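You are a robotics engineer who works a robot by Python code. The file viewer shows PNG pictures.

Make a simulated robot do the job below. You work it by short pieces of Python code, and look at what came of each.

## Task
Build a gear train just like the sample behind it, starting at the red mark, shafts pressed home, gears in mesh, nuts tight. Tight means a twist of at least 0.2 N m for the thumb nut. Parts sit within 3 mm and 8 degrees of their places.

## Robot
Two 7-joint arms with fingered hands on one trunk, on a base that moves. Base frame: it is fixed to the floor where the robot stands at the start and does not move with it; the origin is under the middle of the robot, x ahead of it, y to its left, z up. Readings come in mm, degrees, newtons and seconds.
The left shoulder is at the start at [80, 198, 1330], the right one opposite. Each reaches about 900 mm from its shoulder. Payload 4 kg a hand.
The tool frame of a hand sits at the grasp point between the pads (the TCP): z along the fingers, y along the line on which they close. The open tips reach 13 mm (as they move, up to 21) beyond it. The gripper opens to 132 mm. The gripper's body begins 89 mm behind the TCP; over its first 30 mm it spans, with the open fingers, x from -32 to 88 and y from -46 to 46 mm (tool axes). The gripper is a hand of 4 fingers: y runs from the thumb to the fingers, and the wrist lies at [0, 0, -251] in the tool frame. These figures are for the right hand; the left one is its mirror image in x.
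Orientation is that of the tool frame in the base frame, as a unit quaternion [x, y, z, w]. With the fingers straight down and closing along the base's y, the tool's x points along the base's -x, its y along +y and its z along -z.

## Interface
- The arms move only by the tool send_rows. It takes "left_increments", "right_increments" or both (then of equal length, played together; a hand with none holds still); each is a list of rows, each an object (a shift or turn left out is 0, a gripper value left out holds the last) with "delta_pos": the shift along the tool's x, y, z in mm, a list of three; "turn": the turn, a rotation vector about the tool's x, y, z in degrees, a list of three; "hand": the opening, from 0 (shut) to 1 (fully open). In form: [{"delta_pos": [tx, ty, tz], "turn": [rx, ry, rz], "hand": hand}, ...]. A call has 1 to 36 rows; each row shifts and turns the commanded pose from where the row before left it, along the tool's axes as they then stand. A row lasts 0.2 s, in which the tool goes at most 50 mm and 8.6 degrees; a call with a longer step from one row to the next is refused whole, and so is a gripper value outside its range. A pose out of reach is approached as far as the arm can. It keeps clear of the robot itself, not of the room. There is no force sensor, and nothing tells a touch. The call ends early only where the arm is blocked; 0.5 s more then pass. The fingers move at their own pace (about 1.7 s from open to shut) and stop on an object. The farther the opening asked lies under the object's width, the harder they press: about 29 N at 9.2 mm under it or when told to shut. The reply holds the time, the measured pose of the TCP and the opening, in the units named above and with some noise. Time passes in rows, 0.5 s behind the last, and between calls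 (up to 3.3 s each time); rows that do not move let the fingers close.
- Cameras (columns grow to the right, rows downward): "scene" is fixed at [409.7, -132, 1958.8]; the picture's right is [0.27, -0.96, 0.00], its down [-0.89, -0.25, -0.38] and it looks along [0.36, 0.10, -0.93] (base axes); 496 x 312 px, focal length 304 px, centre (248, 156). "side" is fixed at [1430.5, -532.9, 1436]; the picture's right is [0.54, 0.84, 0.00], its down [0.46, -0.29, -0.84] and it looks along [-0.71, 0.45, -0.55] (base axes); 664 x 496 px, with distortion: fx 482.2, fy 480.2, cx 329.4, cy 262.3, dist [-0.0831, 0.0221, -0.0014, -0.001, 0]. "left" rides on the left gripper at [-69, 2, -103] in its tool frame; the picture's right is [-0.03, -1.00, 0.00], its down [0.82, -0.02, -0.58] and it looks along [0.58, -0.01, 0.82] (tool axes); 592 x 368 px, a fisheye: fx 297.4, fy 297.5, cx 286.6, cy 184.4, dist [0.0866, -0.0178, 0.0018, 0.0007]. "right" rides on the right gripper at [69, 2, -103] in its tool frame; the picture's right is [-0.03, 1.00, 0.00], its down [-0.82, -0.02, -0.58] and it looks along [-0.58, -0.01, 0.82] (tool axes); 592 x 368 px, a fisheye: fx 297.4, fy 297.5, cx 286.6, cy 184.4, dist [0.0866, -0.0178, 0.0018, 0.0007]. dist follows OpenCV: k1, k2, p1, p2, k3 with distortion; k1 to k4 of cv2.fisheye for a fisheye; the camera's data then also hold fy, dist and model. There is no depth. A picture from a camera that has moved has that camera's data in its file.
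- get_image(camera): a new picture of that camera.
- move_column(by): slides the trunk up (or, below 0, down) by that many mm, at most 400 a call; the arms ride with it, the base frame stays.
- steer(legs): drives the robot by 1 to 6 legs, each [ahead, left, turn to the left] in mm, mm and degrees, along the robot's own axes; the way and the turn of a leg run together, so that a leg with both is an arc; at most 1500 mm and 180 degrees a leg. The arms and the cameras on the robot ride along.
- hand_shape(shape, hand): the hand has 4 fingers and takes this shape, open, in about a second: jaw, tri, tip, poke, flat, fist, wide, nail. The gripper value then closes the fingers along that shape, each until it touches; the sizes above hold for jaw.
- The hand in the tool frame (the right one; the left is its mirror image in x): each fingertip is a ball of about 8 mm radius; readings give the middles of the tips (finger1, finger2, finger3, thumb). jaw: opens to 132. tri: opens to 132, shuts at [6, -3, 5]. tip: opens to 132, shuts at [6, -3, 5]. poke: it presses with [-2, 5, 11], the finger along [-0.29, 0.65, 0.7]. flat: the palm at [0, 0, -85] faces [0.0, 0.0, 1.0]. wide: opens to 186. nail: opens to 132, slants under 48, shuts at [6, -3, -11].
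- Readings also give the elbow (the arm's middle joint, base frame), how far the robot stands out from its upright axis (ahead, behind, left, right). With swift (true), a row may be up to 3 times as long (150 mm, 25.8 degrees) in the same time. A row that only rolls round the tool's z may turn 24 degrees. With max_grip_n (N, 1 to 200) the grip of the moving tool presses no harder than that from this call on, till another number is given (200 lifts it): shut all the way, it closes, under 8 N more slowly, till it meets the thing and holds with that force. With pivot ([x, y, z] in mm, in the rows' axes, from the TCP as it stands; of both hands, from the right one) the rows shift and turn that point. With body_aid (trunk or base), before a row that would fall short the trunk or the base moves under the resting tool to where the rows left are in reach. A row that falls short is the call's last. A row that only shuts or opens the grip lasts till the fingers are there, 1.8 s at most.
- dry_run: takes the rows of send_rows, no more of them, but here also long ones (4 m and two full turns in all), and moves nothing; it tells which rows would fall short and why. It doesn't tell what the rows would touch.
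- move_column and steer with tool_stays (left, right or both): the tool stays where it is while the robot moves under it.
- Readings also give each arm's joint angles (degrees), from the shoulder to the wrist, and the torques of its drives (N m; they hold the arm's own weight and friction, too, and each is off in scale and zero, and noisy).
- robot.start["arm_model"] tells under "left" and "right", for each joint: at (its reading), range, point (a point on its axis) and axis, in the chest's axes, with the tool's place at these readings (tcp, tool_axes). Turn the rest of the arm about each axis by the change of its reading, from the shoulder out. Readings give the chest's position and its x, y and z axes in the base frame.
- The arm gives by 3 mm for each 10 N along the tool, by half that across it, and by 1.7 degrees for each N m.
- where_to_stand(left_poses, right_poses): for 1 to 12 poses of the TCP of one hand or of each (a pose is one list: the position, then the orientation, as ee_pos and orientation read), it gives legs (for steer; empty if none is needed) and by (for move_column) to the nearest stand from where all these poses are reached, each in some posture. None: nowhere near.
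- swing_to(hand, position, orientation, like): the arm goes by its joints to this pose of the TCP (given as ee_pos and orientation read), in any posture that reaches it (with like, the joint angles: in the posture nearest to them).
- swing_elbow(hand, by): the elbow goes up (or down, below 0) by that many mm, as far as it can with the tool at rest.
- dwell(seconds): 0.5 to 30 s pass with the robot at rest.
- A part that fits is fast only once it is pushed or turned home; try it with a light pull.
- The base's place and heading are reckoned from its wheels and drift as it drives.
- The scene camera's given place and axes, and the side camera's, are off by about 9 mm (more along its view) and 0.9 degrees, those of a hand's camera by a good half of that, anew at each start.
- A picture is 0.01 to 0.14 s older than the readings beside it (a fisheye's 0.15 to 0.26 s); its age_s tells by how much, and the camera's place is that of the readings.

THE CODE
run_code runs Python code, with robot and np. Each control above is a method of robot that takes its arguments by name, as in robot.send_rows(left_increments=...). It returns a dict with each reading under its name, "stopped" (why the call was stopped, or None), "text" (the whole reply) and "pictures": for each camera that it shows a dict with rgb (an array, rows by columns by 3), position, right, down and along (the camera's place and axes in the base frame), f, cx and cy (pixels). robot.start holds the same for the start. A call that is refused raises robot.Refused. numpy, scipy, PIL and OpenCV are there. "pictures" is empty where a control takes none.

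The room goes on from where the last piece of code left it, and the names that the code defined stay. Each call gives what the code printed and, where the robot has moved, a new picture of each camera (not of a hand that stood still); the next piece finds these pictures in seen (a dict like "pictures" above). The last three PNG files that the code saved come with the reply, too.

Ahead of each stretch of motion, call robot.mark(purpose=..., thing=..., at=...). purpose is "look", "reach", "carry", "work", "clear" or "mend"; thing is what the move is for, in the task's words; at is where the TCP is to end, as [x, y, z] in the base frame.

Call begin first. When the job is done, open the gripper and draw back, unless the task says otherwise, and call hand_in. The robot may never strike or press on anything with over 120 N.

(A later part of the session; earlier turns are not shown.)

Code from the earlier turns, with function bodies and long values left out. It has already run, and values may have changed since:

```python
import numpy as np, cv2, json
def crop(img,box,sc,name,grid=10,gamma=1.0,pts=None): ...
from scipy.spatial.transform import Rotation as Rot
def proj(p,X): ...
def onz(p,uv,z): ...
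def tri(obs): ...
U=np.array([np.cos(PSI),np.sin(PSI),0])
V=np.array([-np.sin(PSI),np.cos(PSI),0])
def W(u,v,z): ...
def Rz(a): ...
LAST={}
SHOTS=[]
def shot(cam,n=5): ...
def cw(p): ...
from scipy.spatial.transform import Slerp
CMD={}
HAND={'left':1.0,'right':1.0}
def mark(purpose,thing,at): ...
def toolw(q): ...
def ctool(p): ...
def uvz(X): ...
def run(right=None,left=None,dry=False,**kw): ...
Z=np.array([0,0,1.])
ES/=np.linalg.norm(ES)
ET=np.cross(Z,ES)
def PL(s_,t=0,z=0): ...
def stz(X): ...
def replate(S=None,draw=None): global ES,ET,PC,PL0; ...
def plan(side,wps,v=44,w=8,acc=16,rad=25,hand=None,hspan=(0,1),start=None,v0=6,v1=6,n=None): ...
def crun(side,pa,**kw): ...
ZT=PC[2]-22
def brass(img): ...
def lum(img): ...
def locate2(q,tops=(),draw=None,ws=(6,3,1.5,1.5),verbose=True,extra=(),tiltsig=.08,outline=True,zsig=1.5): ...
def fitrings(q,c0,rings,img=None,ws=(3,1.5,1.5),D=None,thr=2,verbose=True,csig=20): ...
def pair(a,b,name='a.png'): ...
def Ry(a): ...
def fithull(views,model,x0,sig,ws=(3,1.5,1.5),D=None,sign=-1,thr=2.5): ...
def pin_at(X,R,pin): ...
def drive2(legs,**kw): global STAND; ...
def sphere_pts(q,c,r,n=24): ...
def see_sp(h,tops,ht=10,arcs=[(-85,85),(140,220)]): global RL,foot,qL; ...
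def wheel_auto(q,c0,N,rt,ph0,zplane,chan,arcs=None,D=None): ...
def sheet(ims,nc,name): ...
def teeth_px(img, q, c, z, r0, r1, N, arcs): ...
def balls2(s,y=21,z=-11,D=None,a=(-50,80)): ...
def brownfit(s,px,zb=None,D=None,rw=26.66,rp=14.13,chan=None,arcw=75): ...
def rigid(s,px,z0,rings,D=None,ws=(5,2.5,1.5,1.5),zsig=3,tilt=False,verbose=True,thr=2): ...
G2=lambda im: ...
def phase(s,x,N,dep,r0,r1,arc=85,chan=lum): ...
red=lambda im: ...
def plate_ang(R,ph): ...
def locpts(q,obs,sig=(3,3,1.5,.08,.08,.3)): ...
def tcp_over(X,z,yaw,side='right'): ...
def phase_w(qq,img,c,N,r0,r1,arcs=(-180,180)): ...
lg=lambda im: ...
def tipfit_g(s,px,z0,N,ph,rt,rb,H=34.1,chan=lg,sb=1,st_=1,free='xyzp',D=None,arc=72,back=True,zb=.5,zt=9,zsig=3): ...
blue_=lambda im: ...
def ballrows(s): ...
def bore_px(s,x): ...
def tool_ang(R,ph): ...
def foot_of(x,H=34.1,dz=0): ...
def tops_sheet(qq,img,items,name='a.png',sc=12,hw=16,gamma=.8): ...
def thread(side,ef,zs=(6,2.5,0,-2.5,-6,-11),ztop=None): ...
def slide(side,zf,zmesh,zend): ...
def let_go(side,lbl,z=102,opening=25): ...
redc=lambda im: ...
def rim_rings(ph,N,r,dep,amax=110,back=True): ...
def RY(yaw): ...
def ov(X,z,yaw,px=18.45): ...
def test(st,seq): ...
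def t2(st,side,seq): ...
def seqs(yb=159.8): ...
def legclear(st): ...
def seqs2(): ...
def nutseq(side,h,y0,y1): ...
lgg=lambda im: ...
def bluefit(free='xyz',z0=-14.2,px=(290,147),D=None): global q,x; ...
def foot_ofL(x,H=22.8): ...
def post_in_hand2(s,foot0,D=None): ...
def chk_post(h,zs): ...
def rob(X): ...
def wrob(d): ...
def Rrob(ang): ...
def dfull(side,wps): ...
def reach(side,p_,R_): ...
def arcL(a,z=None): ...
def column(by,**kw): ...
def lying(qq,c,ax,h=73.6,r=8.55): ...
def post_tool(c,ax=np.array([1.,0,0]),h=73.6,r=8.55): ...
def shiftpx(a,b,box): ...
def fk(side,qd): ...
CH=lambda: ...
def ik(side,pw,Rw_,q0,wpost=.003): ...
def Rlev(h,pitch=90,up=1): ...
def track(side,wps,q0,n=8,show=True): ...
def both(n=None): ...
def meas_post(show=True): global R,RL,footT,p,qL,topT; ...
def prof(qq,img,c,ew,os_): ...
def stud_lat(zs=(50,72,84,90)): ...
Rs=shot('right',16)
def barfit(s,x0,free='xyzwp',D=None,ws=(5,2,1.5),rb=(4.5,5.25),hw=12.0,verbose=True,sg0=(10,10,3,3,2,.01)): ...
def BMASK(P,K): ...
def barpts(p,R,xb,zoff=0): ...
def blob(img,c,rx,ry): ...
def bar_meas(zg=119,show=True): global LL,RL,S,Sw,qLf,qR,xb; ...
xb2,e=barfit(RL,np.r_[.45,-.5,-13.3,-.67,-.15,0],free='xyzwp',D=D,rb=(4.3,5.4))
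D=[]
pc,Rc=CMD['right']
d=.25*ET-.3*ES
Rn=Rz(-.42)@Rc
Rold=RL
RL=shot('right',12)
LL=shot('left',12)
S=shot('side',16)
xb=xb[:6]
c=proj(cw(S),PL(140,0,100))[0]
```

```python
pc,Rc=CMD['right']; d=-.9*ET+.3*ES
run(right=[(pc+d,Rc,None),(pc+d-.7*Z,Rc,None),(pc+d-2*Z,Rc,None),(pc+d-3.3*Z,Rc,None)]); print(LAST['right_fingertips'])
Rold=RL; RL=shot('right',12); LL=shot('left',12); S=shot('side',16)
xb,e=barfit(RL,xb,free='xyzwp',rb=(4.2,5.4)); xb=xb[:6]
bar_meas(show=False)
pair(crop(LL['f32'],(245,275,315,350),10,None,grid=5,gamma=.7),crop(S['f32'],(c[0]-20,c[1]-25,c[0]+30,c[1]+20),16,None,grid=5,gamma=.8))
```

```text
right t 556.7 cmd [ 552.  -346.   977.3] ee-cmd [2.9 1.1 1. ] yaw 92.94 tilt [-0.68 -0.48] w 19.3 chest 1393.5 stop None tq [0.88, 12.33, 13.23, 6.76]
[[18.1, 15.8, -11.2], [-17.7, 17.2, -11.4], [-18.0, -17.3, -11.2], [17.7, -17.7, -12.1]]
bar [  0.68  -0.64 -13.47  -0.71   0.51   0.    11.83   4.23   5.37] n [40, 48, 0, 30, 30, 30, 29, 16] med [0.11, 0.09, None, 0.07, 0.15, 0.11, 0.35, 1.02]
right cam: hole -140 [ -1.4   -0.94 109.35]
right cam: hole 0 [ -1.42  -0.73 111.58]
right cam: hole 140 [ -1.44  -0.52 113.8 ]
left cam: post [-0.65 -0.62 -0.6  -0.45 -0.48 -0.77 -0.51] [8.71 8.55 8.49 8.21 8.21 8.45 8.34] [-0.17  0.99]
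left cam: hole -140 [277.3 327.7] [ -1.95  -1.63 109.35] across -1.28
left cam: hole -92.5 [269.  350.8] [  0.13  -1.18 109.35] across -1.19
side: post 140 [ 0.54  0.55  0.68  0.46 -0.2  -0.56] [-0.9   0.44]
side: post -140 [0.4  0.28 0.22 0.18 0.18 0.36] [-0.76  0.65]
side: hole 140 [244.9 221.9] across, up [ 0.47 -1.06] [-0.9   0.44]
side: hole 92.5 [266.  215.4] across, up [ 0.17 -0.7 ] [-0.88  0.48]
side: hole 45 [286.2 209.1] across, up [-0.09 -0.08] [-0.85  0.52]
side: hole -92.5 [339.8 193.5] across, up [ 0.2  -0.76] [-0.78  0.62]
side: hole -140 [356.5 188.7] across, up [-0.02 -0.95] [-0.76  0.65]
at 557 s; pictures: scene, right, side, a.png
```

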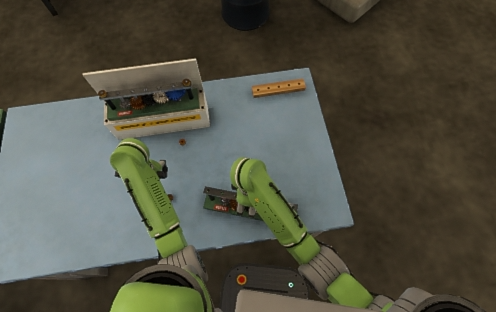

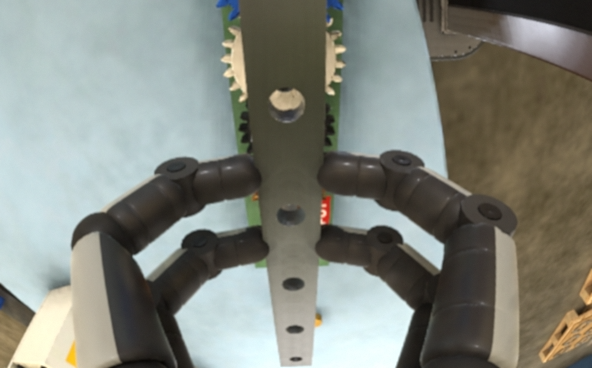

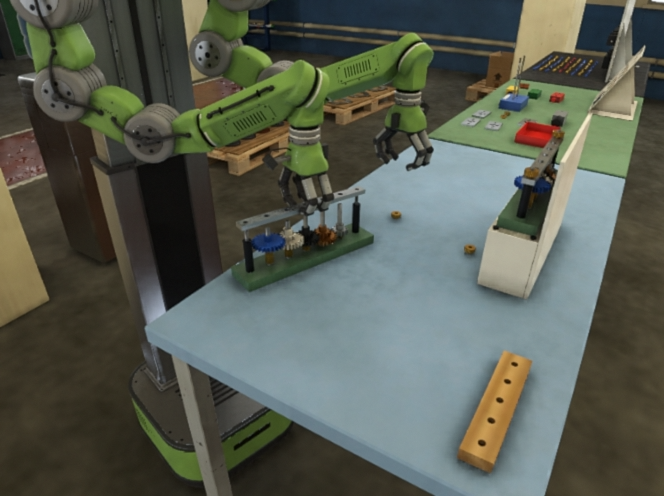

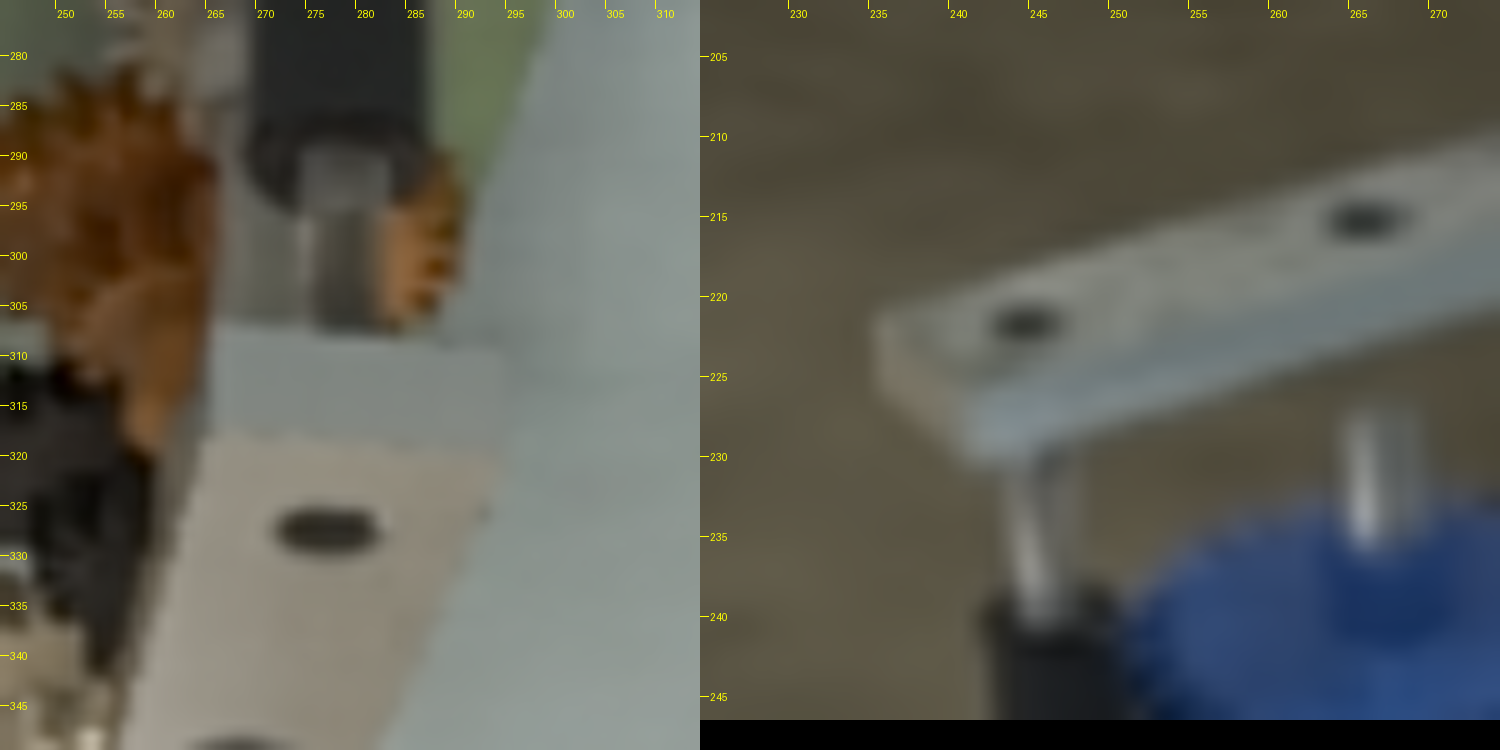

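```python
pc,Rc=CMD['right']; d=.35*ET+.1*ES
run(right=[(pc+d-dz*Z,Rc,None) for dz in(1,2.2,3.6,5,7,9.5)]); print(LAST['right_fingertips'])
Rold=RL; RL=shot('right',12); LL=shot('left',12); S=shot('side',16)
xb,e=barfit(RL,xb,free='xyzwp',rb=(4.2,5.4)); xb=xb[:6]
bar_meas(show=False)
pair(crop(LL['f32'],(245,275,315,350),10,None,grid=5,gamma=.7),crop(S['f32'],(c[0]-20,c[1]-25,c[0]+30,c[1]+20),16,None,grid=5,gamma=.8))
```

```text
right t 558.2 cmd [ 552.3 -346.3  967.8] ee-cmd [3.3 0.5 1.7] yaw 92.94 tilt [-0.68 -0.48] w 19.3 chest 1393.5 stop None tq [0.46, 11.9, 13.38, 6.94]
[[18.1, 15.8, -11.2], [-17.7, 17.2, -11.4], [-18.0, -17.3, -11.2], [17.7, -17.7, -12.1]]
bar [  0.47  -0.68 -13.1   -0.75   0.36   0.    11.84   4.85   5.36] n [42, 48, 0, 30, 30, 30, 30, 25] med [0.13, 0.11, None, 0.3, 0.11, 0.12, 0.32, 0.42]
right cam: hole -140 [ -1.12  -0.77 100.09]
right cam: hole 0 [ -1.14  -0.53 101.99]
right cam: hole 140 [ -1.15  -0.29 103.89]
left cam: post [-0.53 -0.48 -0.49 -0.37 -0.44 -0.69 -0.49] [8.66 8.59 8.47 8.28 8.21 8.47 8.32] [-0.17  0.99]
left cam: hole -140 [280.3 317.8] [ -1.83   0.98 100.09] across 1.28
left cam: hole -92.5 [269.5 342.4] [  2.17  -0.39 100.09] across -0.75
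side: post 140 [ 0.54  0.5   0.61  0.58  0.06 -0.09] [-0.9   0.44]
side: post -140 [0.4  0.3  0.22 0.19 0.17 0.36] [-0.76  0.65]
side: hole 140 [245.  226.1] across, up [-0.  -0.5] [-0.9   0.44]
side: hole 92.5 [266.5 219.5] across, up [ 0.47 -0.22] [-0.88  0.48]
side: hole 45 [285.8 213.5] across, up [-1.25 -0.48] [-0.85  0.52]
side: hole -92.5 [339.7 197.6] across, up [ 0.26 -1.18] [-0.78  0.62]
side: hole -140 [355.9 192.9] across, up [-1.04 -2.01] [-0.76  0.65]
at 558 s; pictures: scene, right, side, a.png
```

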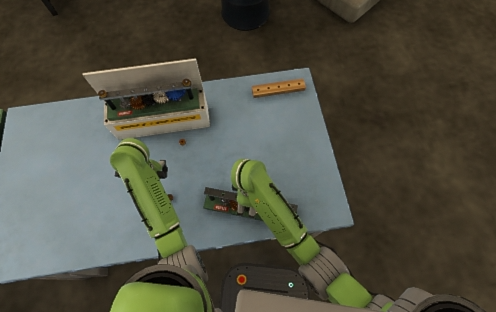

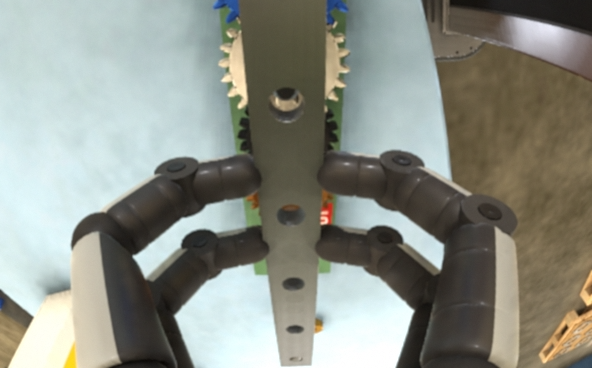

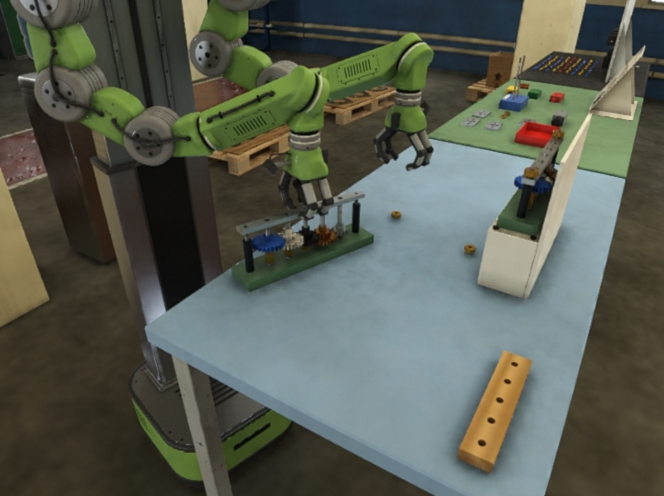

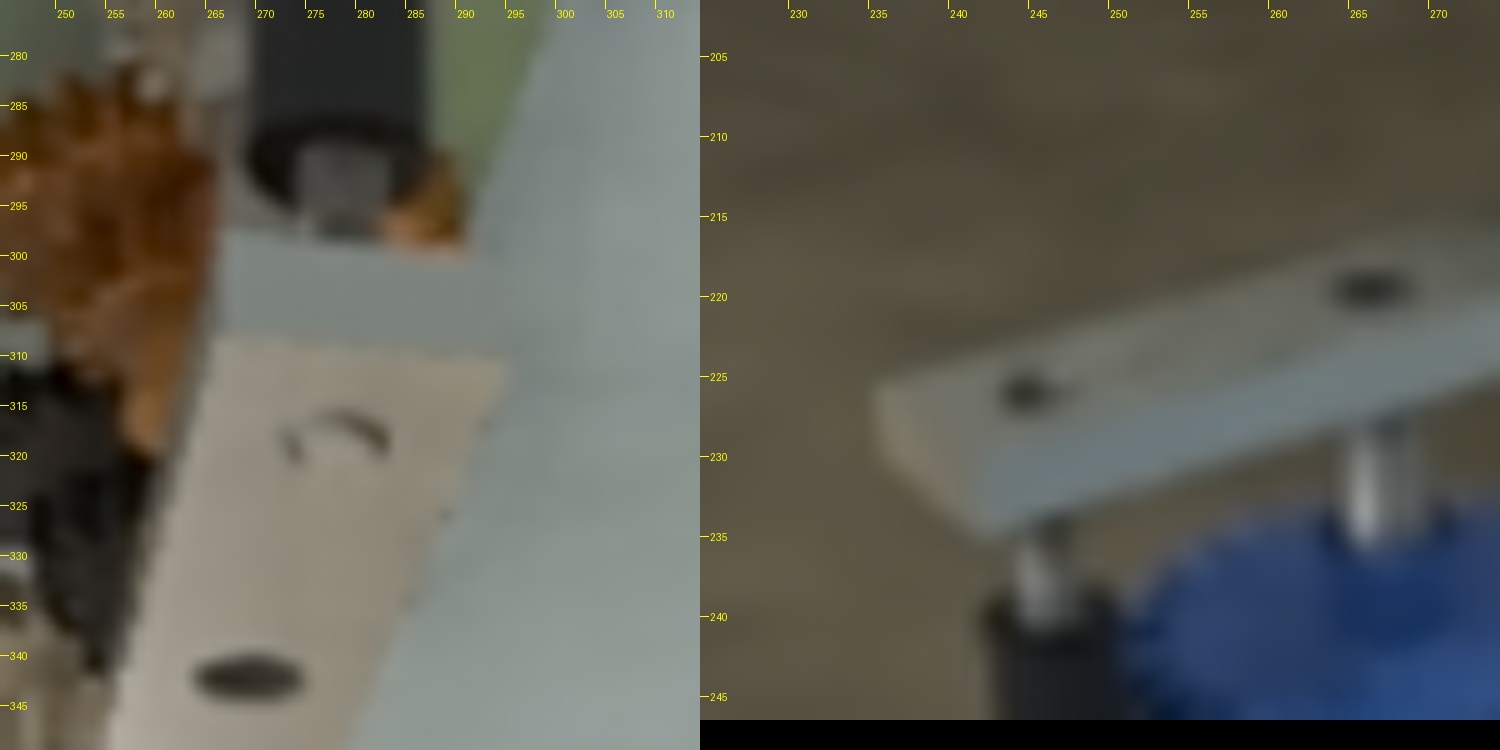

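```python
pc,Rc=CMD['right']; Rn=Rot.from_rotvec(np.radians(.8)*ET).as_matrix()@Rc; print((Rn@[140,0,0])[2]-(Rc@[140,0,0])[2])
cb=pc+Rc@xb[:3]; mid=Slerp([0,1],Rot.from_matrix([Rc,Rn]))(.5).as_matrix()
run(right=[(cb-dz*Z-R_@xb[:3],R_,None) for dz,R_ in((1.5,mid),(3.5,Rn),(6,Rn),(9,Rn),(12,Rn),(14.5,Rn),(16.5,Rn),(18.2,Rn))]); print(LAST['right_fingertips'])
Rold=RL; RL=shot('right',12); LL=shot('left',12); S=shot('side',16); Sw=cw(S)
pts=[PL(s_,t_,z) for s_ in(-154,154) for t_ in(-12,12) for z in(73.6,83.6)]
pair(crop(LL['f32'],(235,260,315,368),7,None,grid=5,gamma=.7,pts=proj(qLf,np.array(pts))),crop(S['f32'],(228,180,380,275),8,None,grid=10,gamma=.8,pts=proj(Sw,np.array(pts))))
```

```text
-1.9545616028678041
right t 560.2 cmd [ 552.4 -346.1  949.6] ee-cmd [2.  0.7 1. ] yaw 93.26 tilt [-0.01  0.36] w 19.3 chest 1393.5 stop None tq [0.38, 12.61, 13.06, 6.72]
[[18.1, 15.8, -11.2], [-17.7, 17.2, -11.4], [-18.0, -17.3, -11.2], [18.3, -17.4, -10.6]]
at 560 s; pictures: scene, right, side, a.png
```

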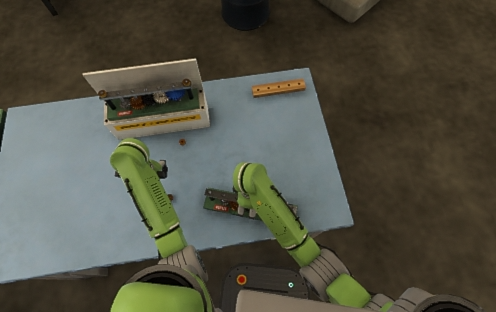

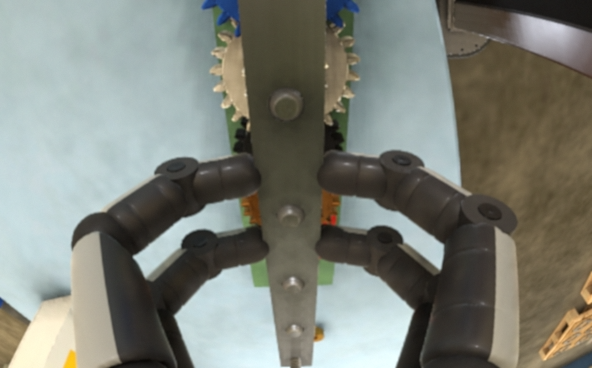

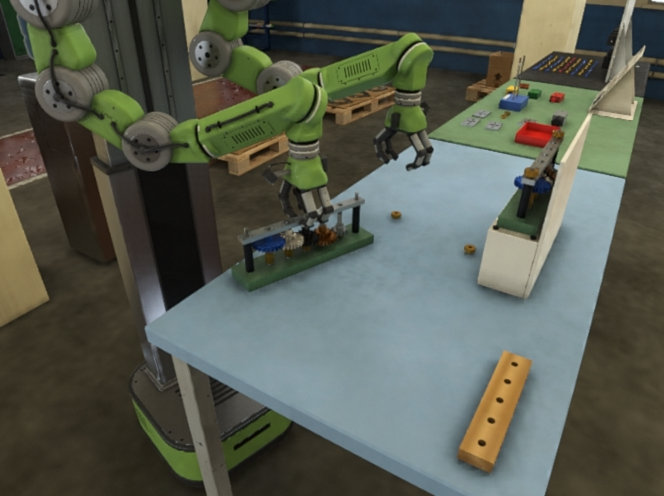

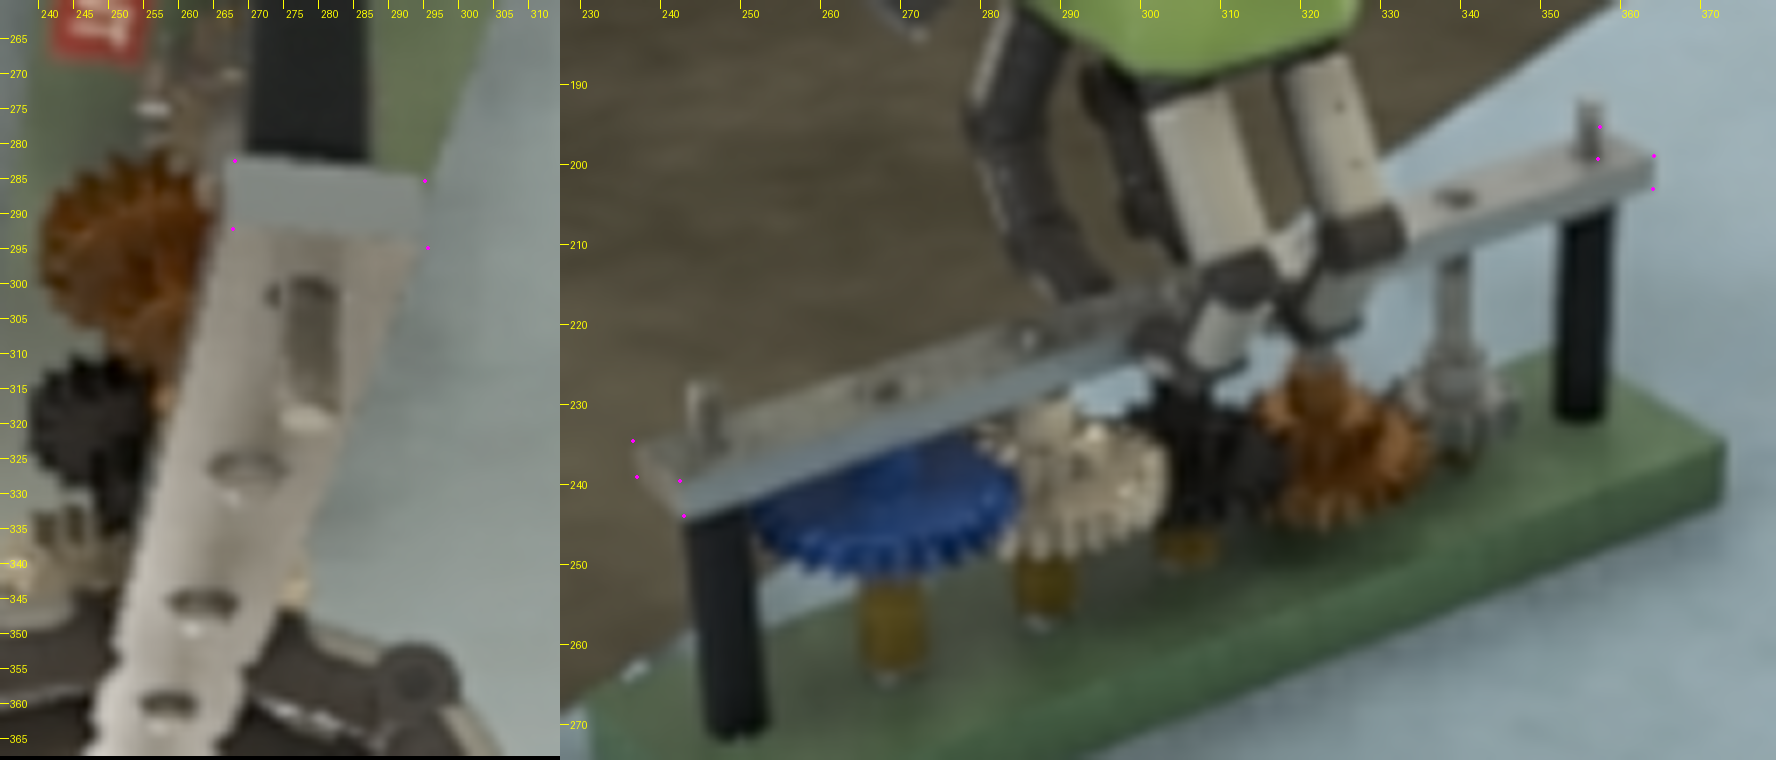

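```python
LL=shot('left',16); S=shot('side',24)
ims=[crop(LL['f32'],(258,57,308,107),10,None,grid=10,gamma=.7),crop(LL['f32'],(484,95,534,145),10,None,grid=10,gamma=.7),crop(S['f32'],(386,205,406,225),25,None,grid=5,gamma=.8),crop(S['f32'],(459,239,479,259),25,None,grid=5,gamma=.8),crop(Rs['f32'],(70,150,95,175),20,None,grid=5,gamma=.8),crop(S['f32'],(520,160,545,185),20,None,grid=5,gamma=.8)]
sheet(ims,3,'a.png')
```

```text
at 560 s; pictures: a.png
```

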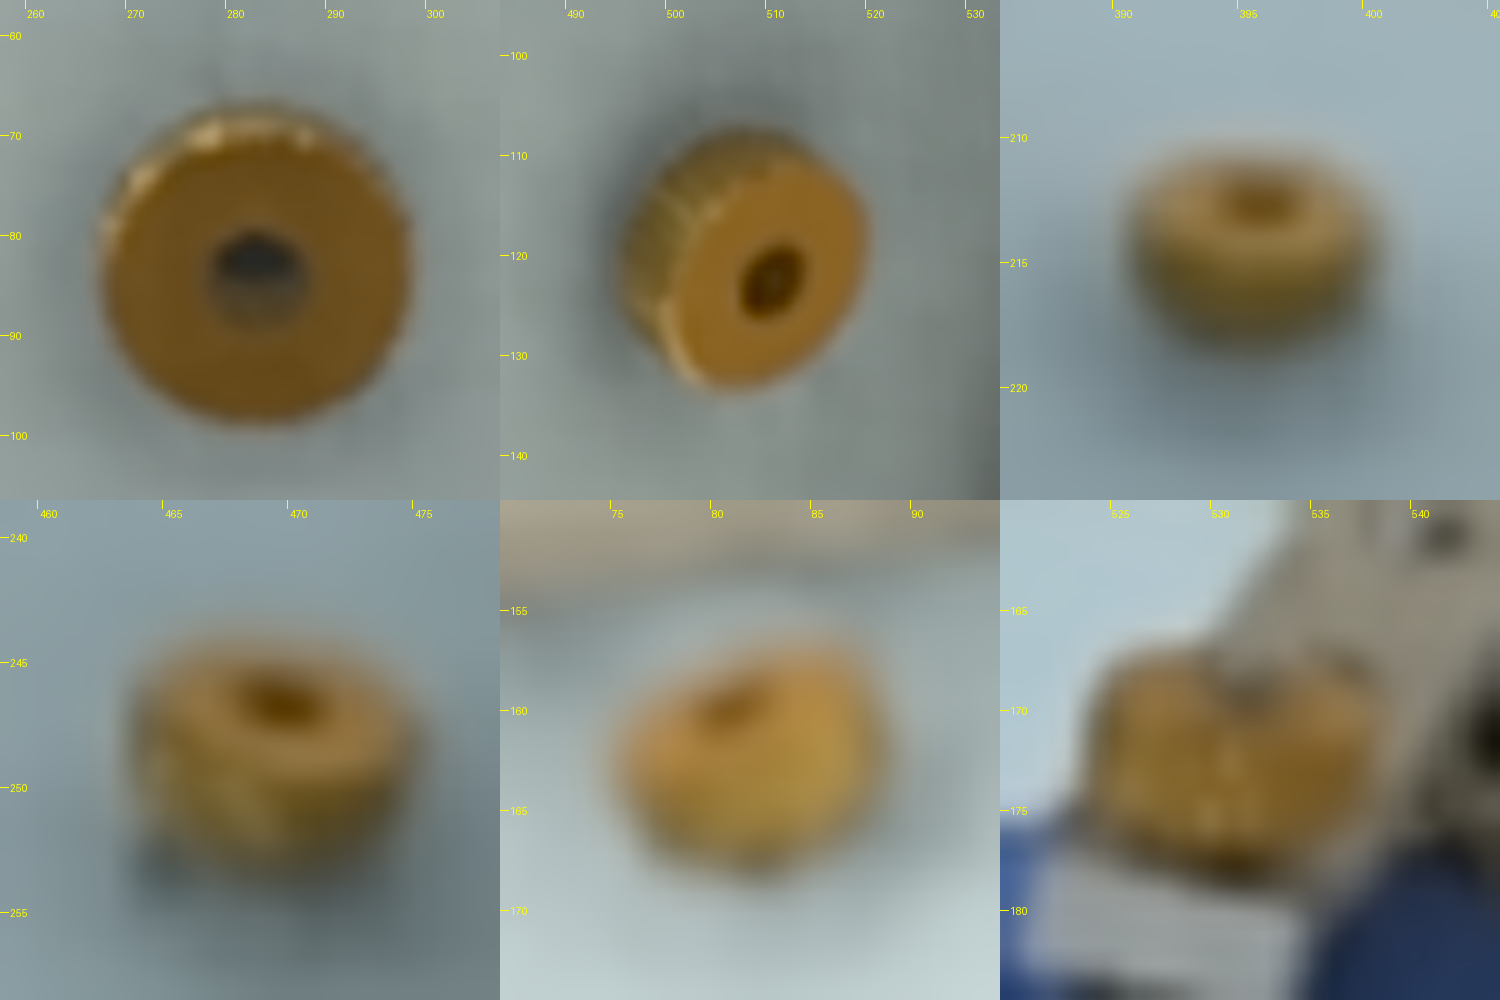

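```python
qLf=cw(LL); pL,RLt=toolw(qLf)
cB,rB,zB=fitrings(qLf,np.ravel(onz(qLf,np.array([[283,83.5]]),ZT+14)),[(12.8,2,ZT+13.5,.01,[(80,280)],-1,brass(LL['f32']))])
print(uvz(np.r_[cB,0]),rB)
pr,Rr=CMD['right']; pl,Rl=CMD['left']
offL=pL-pl; hovN=np.r_[cB-offL[:2],ZT+14+14]
def both(n=None):
    HAND['right']=35/132
    paR=[(pr,Rr,35/132)]+plan('right',[(pr+52*Z,Rr,22),(W(560,-520,1025),Rr),(W(490,-715,1020),Rr)],v=42,acc=12,rad=30,v0=6,n=None if n is None else n-1)
    paL=plan('left',[(hovN,RY(190))],v=16,acc=6,w=8,hand=30/132,hspan=(.2,.9),v1=4,n=n)
    return paR,paL
paR,paL=both(); paR,paL=both(max(len(paR),len(paL)))
print(len(paR),[stz(p_).round(0).tolist() for p_,_,_ in paR])
t=run(right=paR,left=paL,dry=True); print(t); assert t.startswith('every')
mark('reach','thumb nut',np.r_[cB,ZT-1])
run(right=paR,left=paL); side='left'
LL=shot('left',12); print(LAST['left_fingertips'])
crop(LL['f32'],(220,100,360,260),7,'a.png',grid=10,gamma=.8)
```

```text
rings r [11.97] z [873.38] n [40] med [0.04]
[640.2 -61.5   0. ] [11.9737103]
15 [[1.0, -1.0, 68.0], [1.0, -1.0, 79.0], [1.0, -1.0, 99.0], [10.0, 3.0, 117.0], [35.0, 14.0, 125.0], [69.0, 30.0, 130.0], [106.0, 46.0, 135.0], [142.0, 62.0, 140.0], [181.0, 70.0, 143.0], [222.0, 72.0, 142.0], [262.0, 73.0, 141.0], [302.0, 74.0, 140.0], [335.0, 75.0, 139.0], [356.0, 76.0, 138.0], [367.0, 76.0, 138.0]]
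every row is in reach
right t 564.3 cmd [ 490. -715. 1020.] ee-cmd [2.2 0.5 1.5] yaw 93.09 tilt [0.02 0.62] w 33.5 chest 1393.7 stop None tq [0.45, 7.15, 12.43, 6.5]
left t 564.3 cmd [637.2 -63.  887.9] ee-cmd [ 3.3  1.8 -2.3] yaw -170.02 tilt [ 0.11 -0.04] w 29.2 chest 1393.7 stop None tq [1.08, 8.61, 10.82, 6.55]
[[-17.8, 22.5, -11.1], [18.3, 22.9, -11.1], [17.8, -23.1, -11.4], [-17.8, -22.8, -11.0]]
at 564 s; pictures: scene, right, left, side, a.png
```

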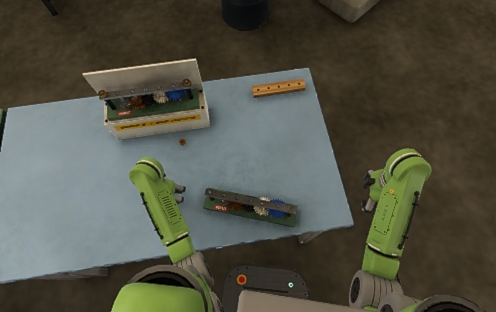

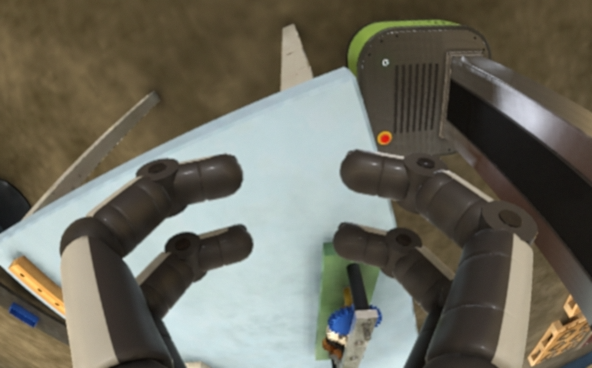

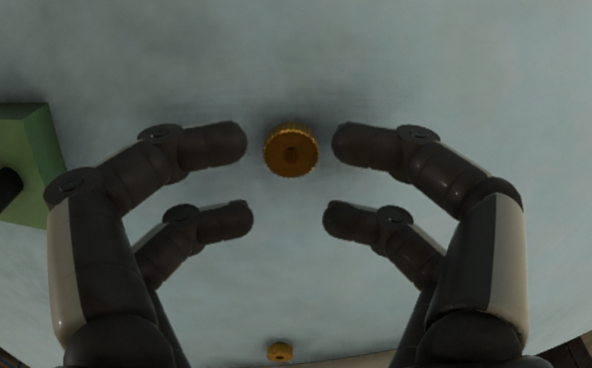

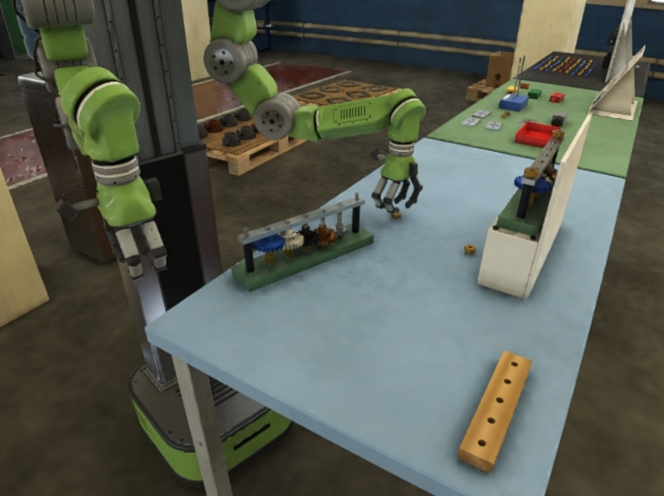

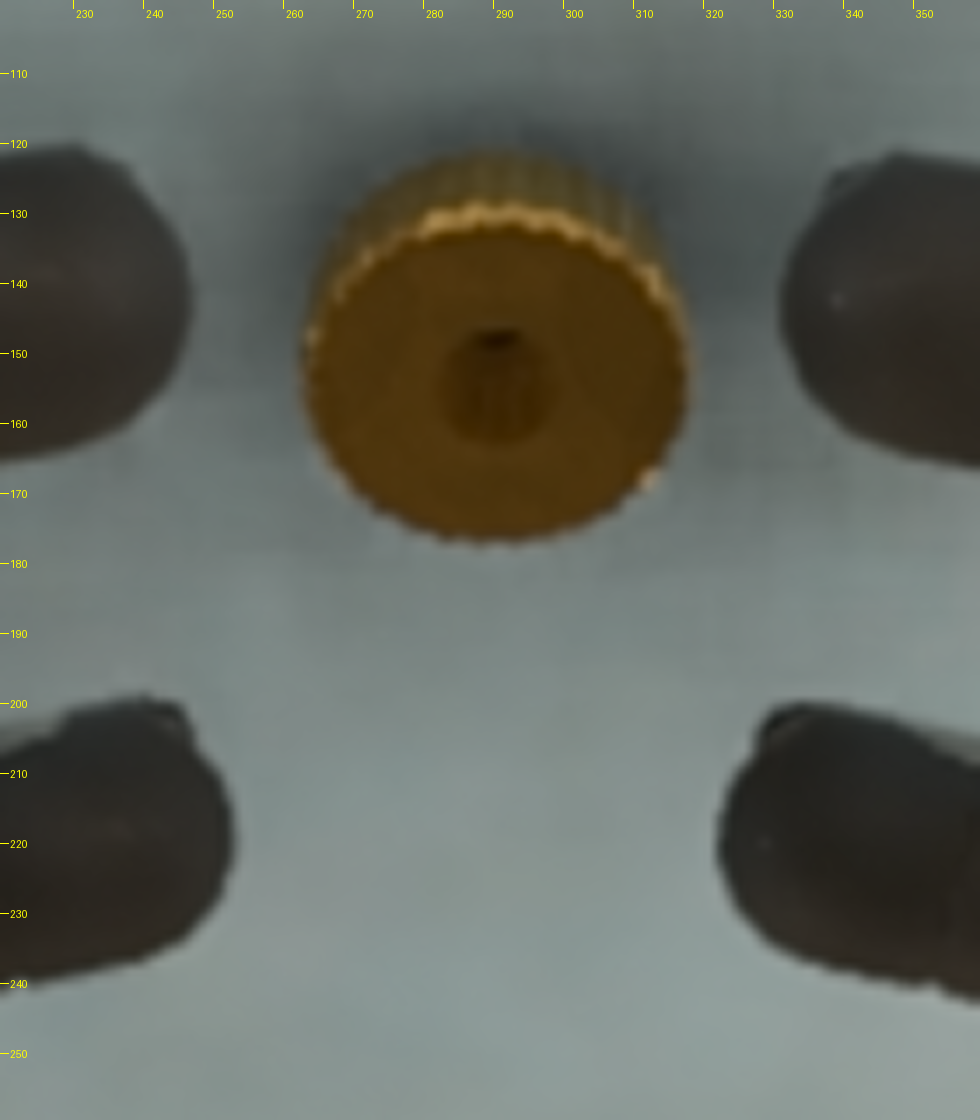

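```python
qLf=cw(LL); p,R=toolw(qLf); D=[]; br=brass(LL['f32']); lm=lum(LL['f32'])
c_,r_,z_=fitrings(qLf,np.ravel(onz(qLf,np.array([[290.3,154]]),ZT+13.5)),[(12,1,ZT+13.2,.5,[(95,265)],-1,br),(3.6,1,ZT+13.5,.5,[(-180,180)],1,lm),(12,.05,ZT+4,3,[(-55,55)],-1,br)],D=D,thr=1)
print(uvz(np.r_[c_,0]),r_,z_-ZT,'in tool',(R.T@(np.r_[c_,ZT+13.5]-p)).round(2),uvz(p))
print(rob(tri([(qLf,(290.4,155.3)),(cw([s_ for s_ in SHOTS if s_['cam']=='left'][-2]),(283.2,84.6)),(cw(S),(395.8,212.6))])[0])[2]-ZT)
crop(LL['f32'],(250,110,330,190),12,'a.png',grid=10,gamma=.7,pts=D)
```

```text
rings r [12.41  4.13 12.02] z [873.04 873.89 863.08] n [34, 72, 22] med [0.12, 0.31, 0.12]
[640.8 -60.4   0. ] [12.40960834  4.1341365  12.01912205] [13.15660802 14.00606436  3.20023586] in tool [ 1.49 -1.49 14.  ] [639.  -61.5 887.4]
14.556517024068853
at 564 s; pictures: a.png
```

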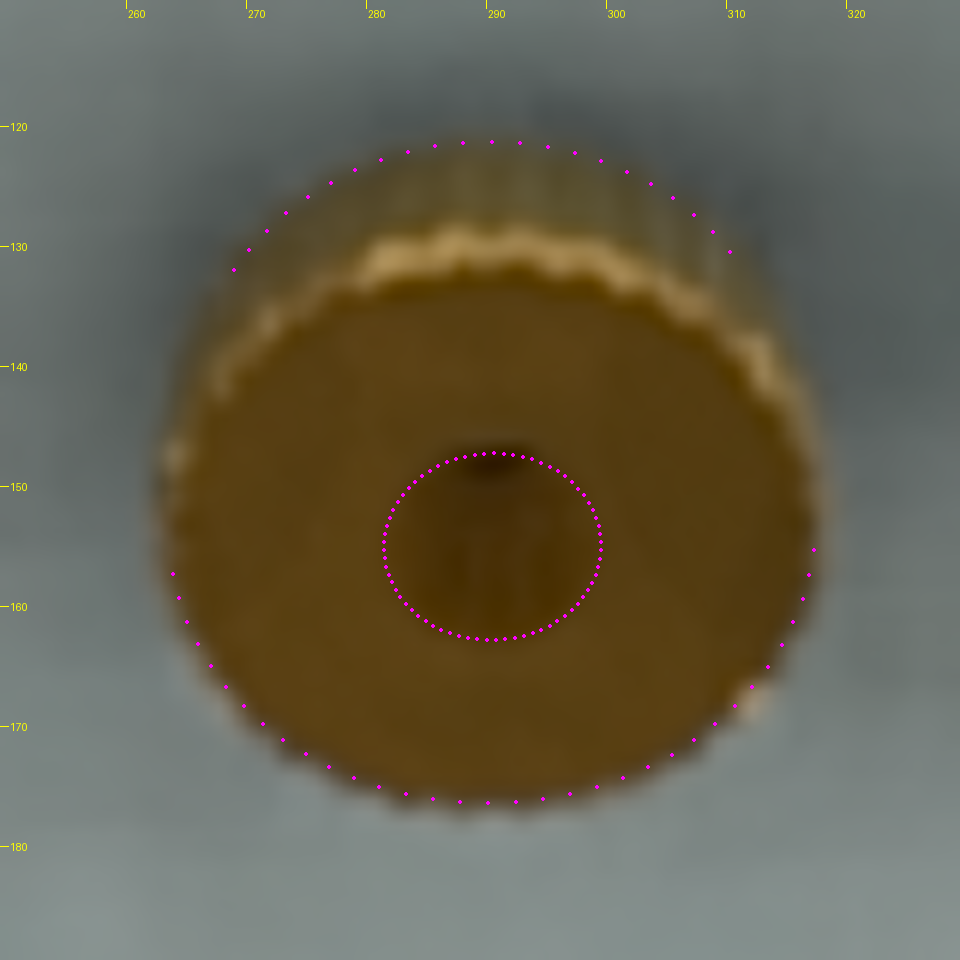

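```python
pc,Rc=CMD['left']; tg=pc+R@np.array([1.2,-1.3,0]); tg[2]=pc[2]-(p[2]-(ZT-1.8))
crun('left',plan('left',[(np.r_[tg[:2],pc[2]-10],Rc),(tg,Rc)],v=11,acc=5,rad=5,v0=5,v1=2.5,hand=19/132,hspan=(0,.8)))
def nutfit(s,x0,D=None,tilt=False,arcs=((60,125),(-125,-60),(160,200))):
    return rigid(s,proj(ctool(s),np.array(x0,float))[0],x0[2],[(12.3,.7,list(arcs),-1,brass),(4.1,0,[(-180,180)],1,lum)],D=D,tilt=tilt,thr=1)
LL=shot('left',10); D=[]; xn,e=nutfit(LL,[0,-.2,-16],D,arcs=((85,275),)); print(LAST['left_fingertips'])
crop(LL['f32'],(230,110,350,250),7,'a.png',grid=10,gamma=.7,pts=D)
```

```text
left t 565.6 cmd [638.7 -62.1 858.6] ee-cmd [ 3.4  0.7 -1.1] yaw -170.02 tilt [-0.09 -0.21] w 19.8 chest 1393.7 stop None tq [1.14, 7.83, 10.76, 6.97]
hub top in tool [ -2.06  -0.12 -19.13] tilt [ 0. -0.] n [47, 90] med [0.34, 0.12]
[[-17.9, 16.9, -11.4], [18.8, 15.8, -12.1], [18.0, -16.0, -12.5], [-17.9, -18.1, -11.4]]
at 566 s; pictures: scene, left, side, a.png
```

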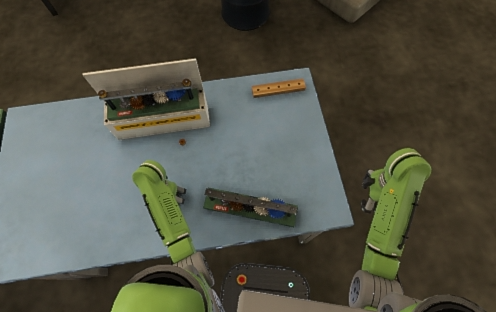

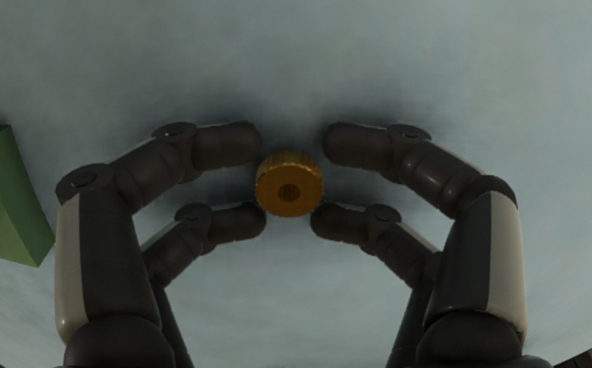

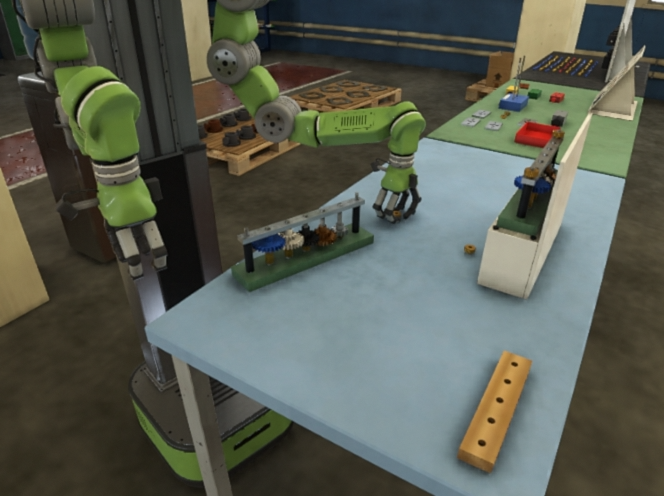

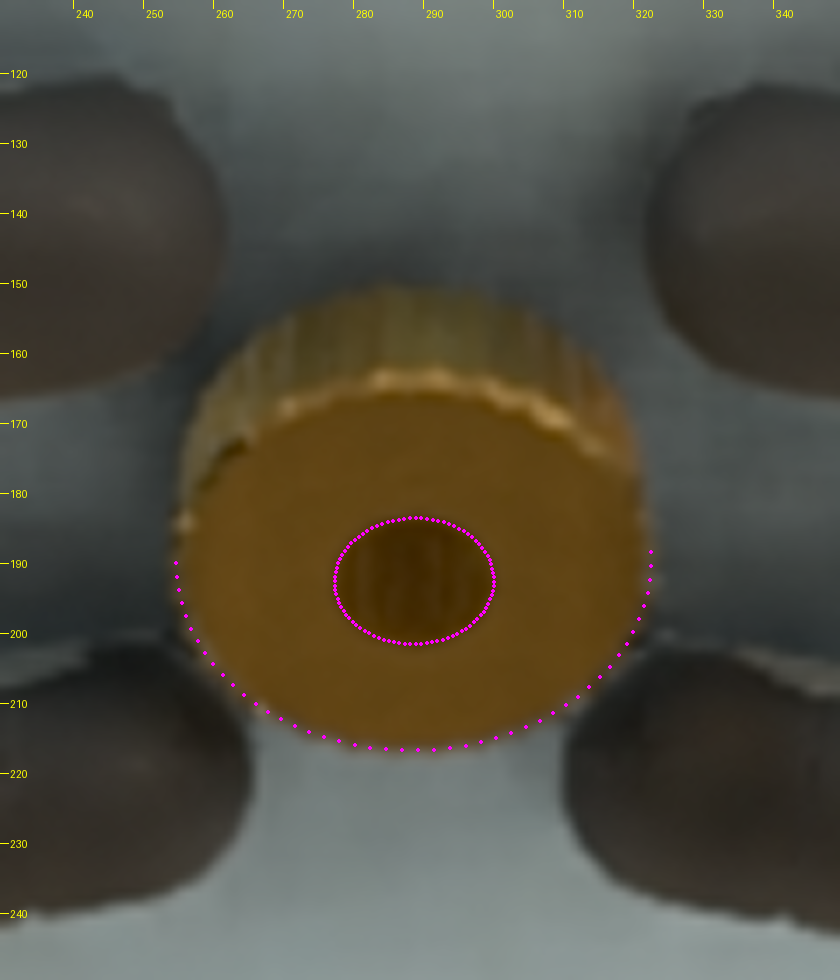

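```python
def nutfit(s,x0,D=None,tilt=False,arcs=((60,125),(-125,-60),(160,200)),zsig=1):
    return rigid(s,proj(ctool(s),np.array(x0,float))[0],x0[2],[(12.7,.7,list(arcs),-1,brass),(4.2,0,[(-180,180)],1,lum)],D=D,tilt=tilt,thr=1,zsig=zsig)
tg,Rc=CMD['left']
run(left=[(tg,Rc,0.)]+[(tg,Rc,None)]*2,max_grip_n=15); print(LAST['left_fingertips'])
LL=shot('left',10); La=LL; xn,e=nutfit(LL,[0,-.2,-16.3])
mark('carry','thumb nut',PL(-140,0,98))
run(left=[(tg+dz*Z,Rc,None) for dz in(2,5,9,13)]); print(LAST['left_fingertips'])
LL=shot('left',10); D=[]; xn,e=nutfit(LL,xn[:3],D)
pair(crop(La['f32'],(230,110,350,250),6,None,grid=10,gamma=.7),crop(LL['f32'],(230,110,350,250),6,None,grid=10,gamma=.7,pts=D))
```

```text
left t 567.1 cmd [638.7 -62.1 858.6] ee-cmd [ 3.4  0.6 -1.4] yaw -170.02 tilt [-0.09 -0.21] w 0.0 chest 1393.7 stop None tq [1.16, 8.99, 10.72, 6.84]
[[-18.2, 3.8, -12.1], [17.7, 5.2, -11.6], [18.1, -6.6, -10.5], [-18.6, -6.1, -12.5]]
hub top in tool [ -0.31  -0.56 -18.03] tilt [-0.  0.] n [42, 90] med [1.0, 0.15]
left t 568.2 cmd [638.7 -62.1 871.6] ee-cmd [ 3.4  1.2 -0.2] yaw -170.02 tilt [-0.04 -0.11] w 0.0 chest 1393.7 stop None tq [1.39, 8.48, 10.79, 6.31]
[[-18.2, 3.8, -12.1], [17.7, 5.2, -11.6], [18.1, -6.6, -10.5], [-18.6, -6.1, -12.5]]
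hub top in tool [  0.88  -0.4  -17.23] tilt [0. 0.] n [42, 90] med [0.76, 0.11]
at 568 s; pictures: scene, left, side, a.png
```

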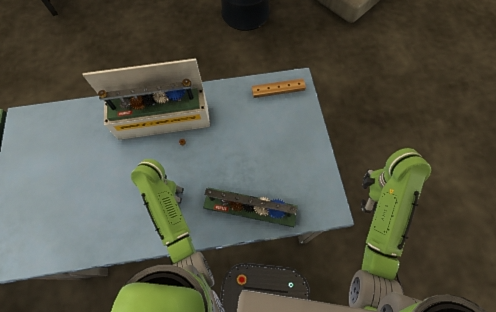

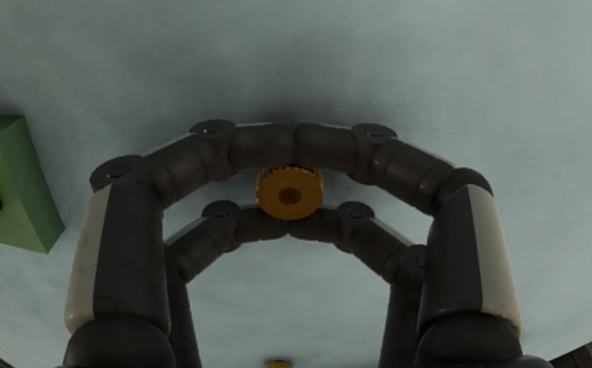

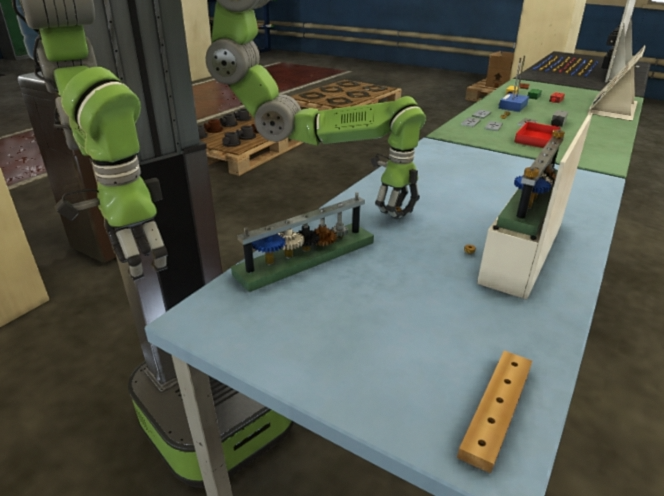

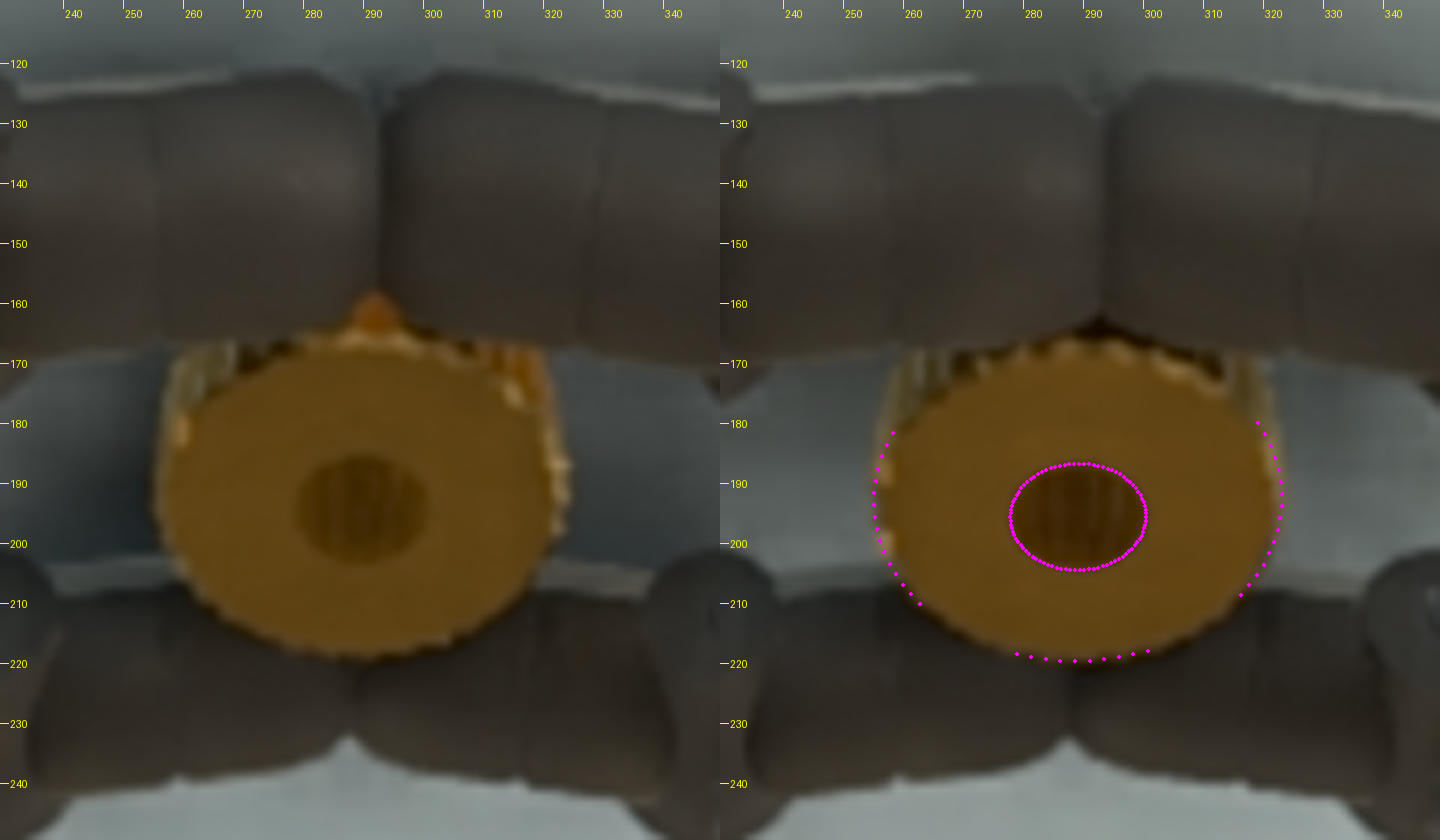

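```python
S=shot('side',10); replate(cw(S))
nutT=np.array([.5,-.4,-17.5]); Rg=RY(285)
pc,Rc=CMD['left']
hov=PL(-140,0,100+14+7)-Rg@nutT-1.5*U-1.0*V
wps=[(W(642,-95,960),RY(222)),(W(624,-180,998),RY(265)),(hov,Rg,12)]
pa=plan('left',wps,v=26,acc=7,w=8.3,rad=40,v0=6,v1=4)
print(len(pa),[stz(p_).round(0).tolist() for p_,_,_ in pa])
crun('left',pa); print(LAST['left_fingertips'],LAST['left_joint angles'],LAST['left joints allow a turn about the tool\'s z of'])
LL=shot('left',10); D=[]; xn,e=nutfit(LL,xn[:3],D)
qLf=locate2(cw(LL),tops=('h1',),draw=D); p,R=toolw(qLf); print(stz(p+R@xn[:3])-[-140,0,0])
S=shot('side',12); c=proj(cw(S),PL(-140,0,100))[0]
pair(crop(LL['f32'],(180,0,400,250),4,None,grid=10,gamma=.7,pts=D),crop(S['f32'],(c[0]-25,c[1]-25,c[0]+25,c[1]+20),16,None,grid=5,gamma=.8))
```

```text
plate moved [ 0.05 -0.14  0.02] res 0.14
17 [[-292.0, -23.0, -3.0], [-288.0, -20.0, 11.0], [-282.0, -17.0, 30.0], [-274.0, -13.0, 52.0], [-262.0, -10.0, 70.0], [-250.0, -7.0, 82.0], [-237.0, -4.0, 91.0], [-221.0, -1.0, 98.0], [-205.0, 1.0, 104.0], [-193.0, 2.0, 109.0], [-185.0, 3.0, 111.0], [-175.0, 4.0, 112.0], [-166.0, 3.0, 112.0], [-158.0, 2.0, 110.0], [-150.0, 1.0, 107.0], [-143.0, 0.0, 105.0], [-138.0, -1.0, 104.0]]
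left t 572.0 cmd [ 603.2 -216.7  985.4] ee-cmd [ 2.5 -1.  -1.8] yaw -75.00 tilt [-0.31  0.11] w 0.0 chest 1393.2 stop None tq [1.2, 6.21, 11.08, 6.23]
[[-18.2, 3.8, -12.1], [17.7, 5.2, -11.6], [18.1, -6.6, -10.5], [-18.6, -6.1, -12.5]] [8.1, -29.2, 61.0, 86.4, 104.8, 165.0, 101.7] [10.0, -70.0]
hub top in tool [  1.42  -0.51 -16.49] tilt [0. 0.] n [42, 90] med [0.71, 0.14]
locate n [36, 29, 28] med [0.09, 0.08, 0.38] shift [-0.26 -3.05  3.56] [ 0.2   0.05 -0.06] bias [1.17 0.15 0.88] sig [0.11 0.1  0.53]
[  0.49  -0.78 121.25]
at 572 s; pictures: scene, left, side, a.png
```

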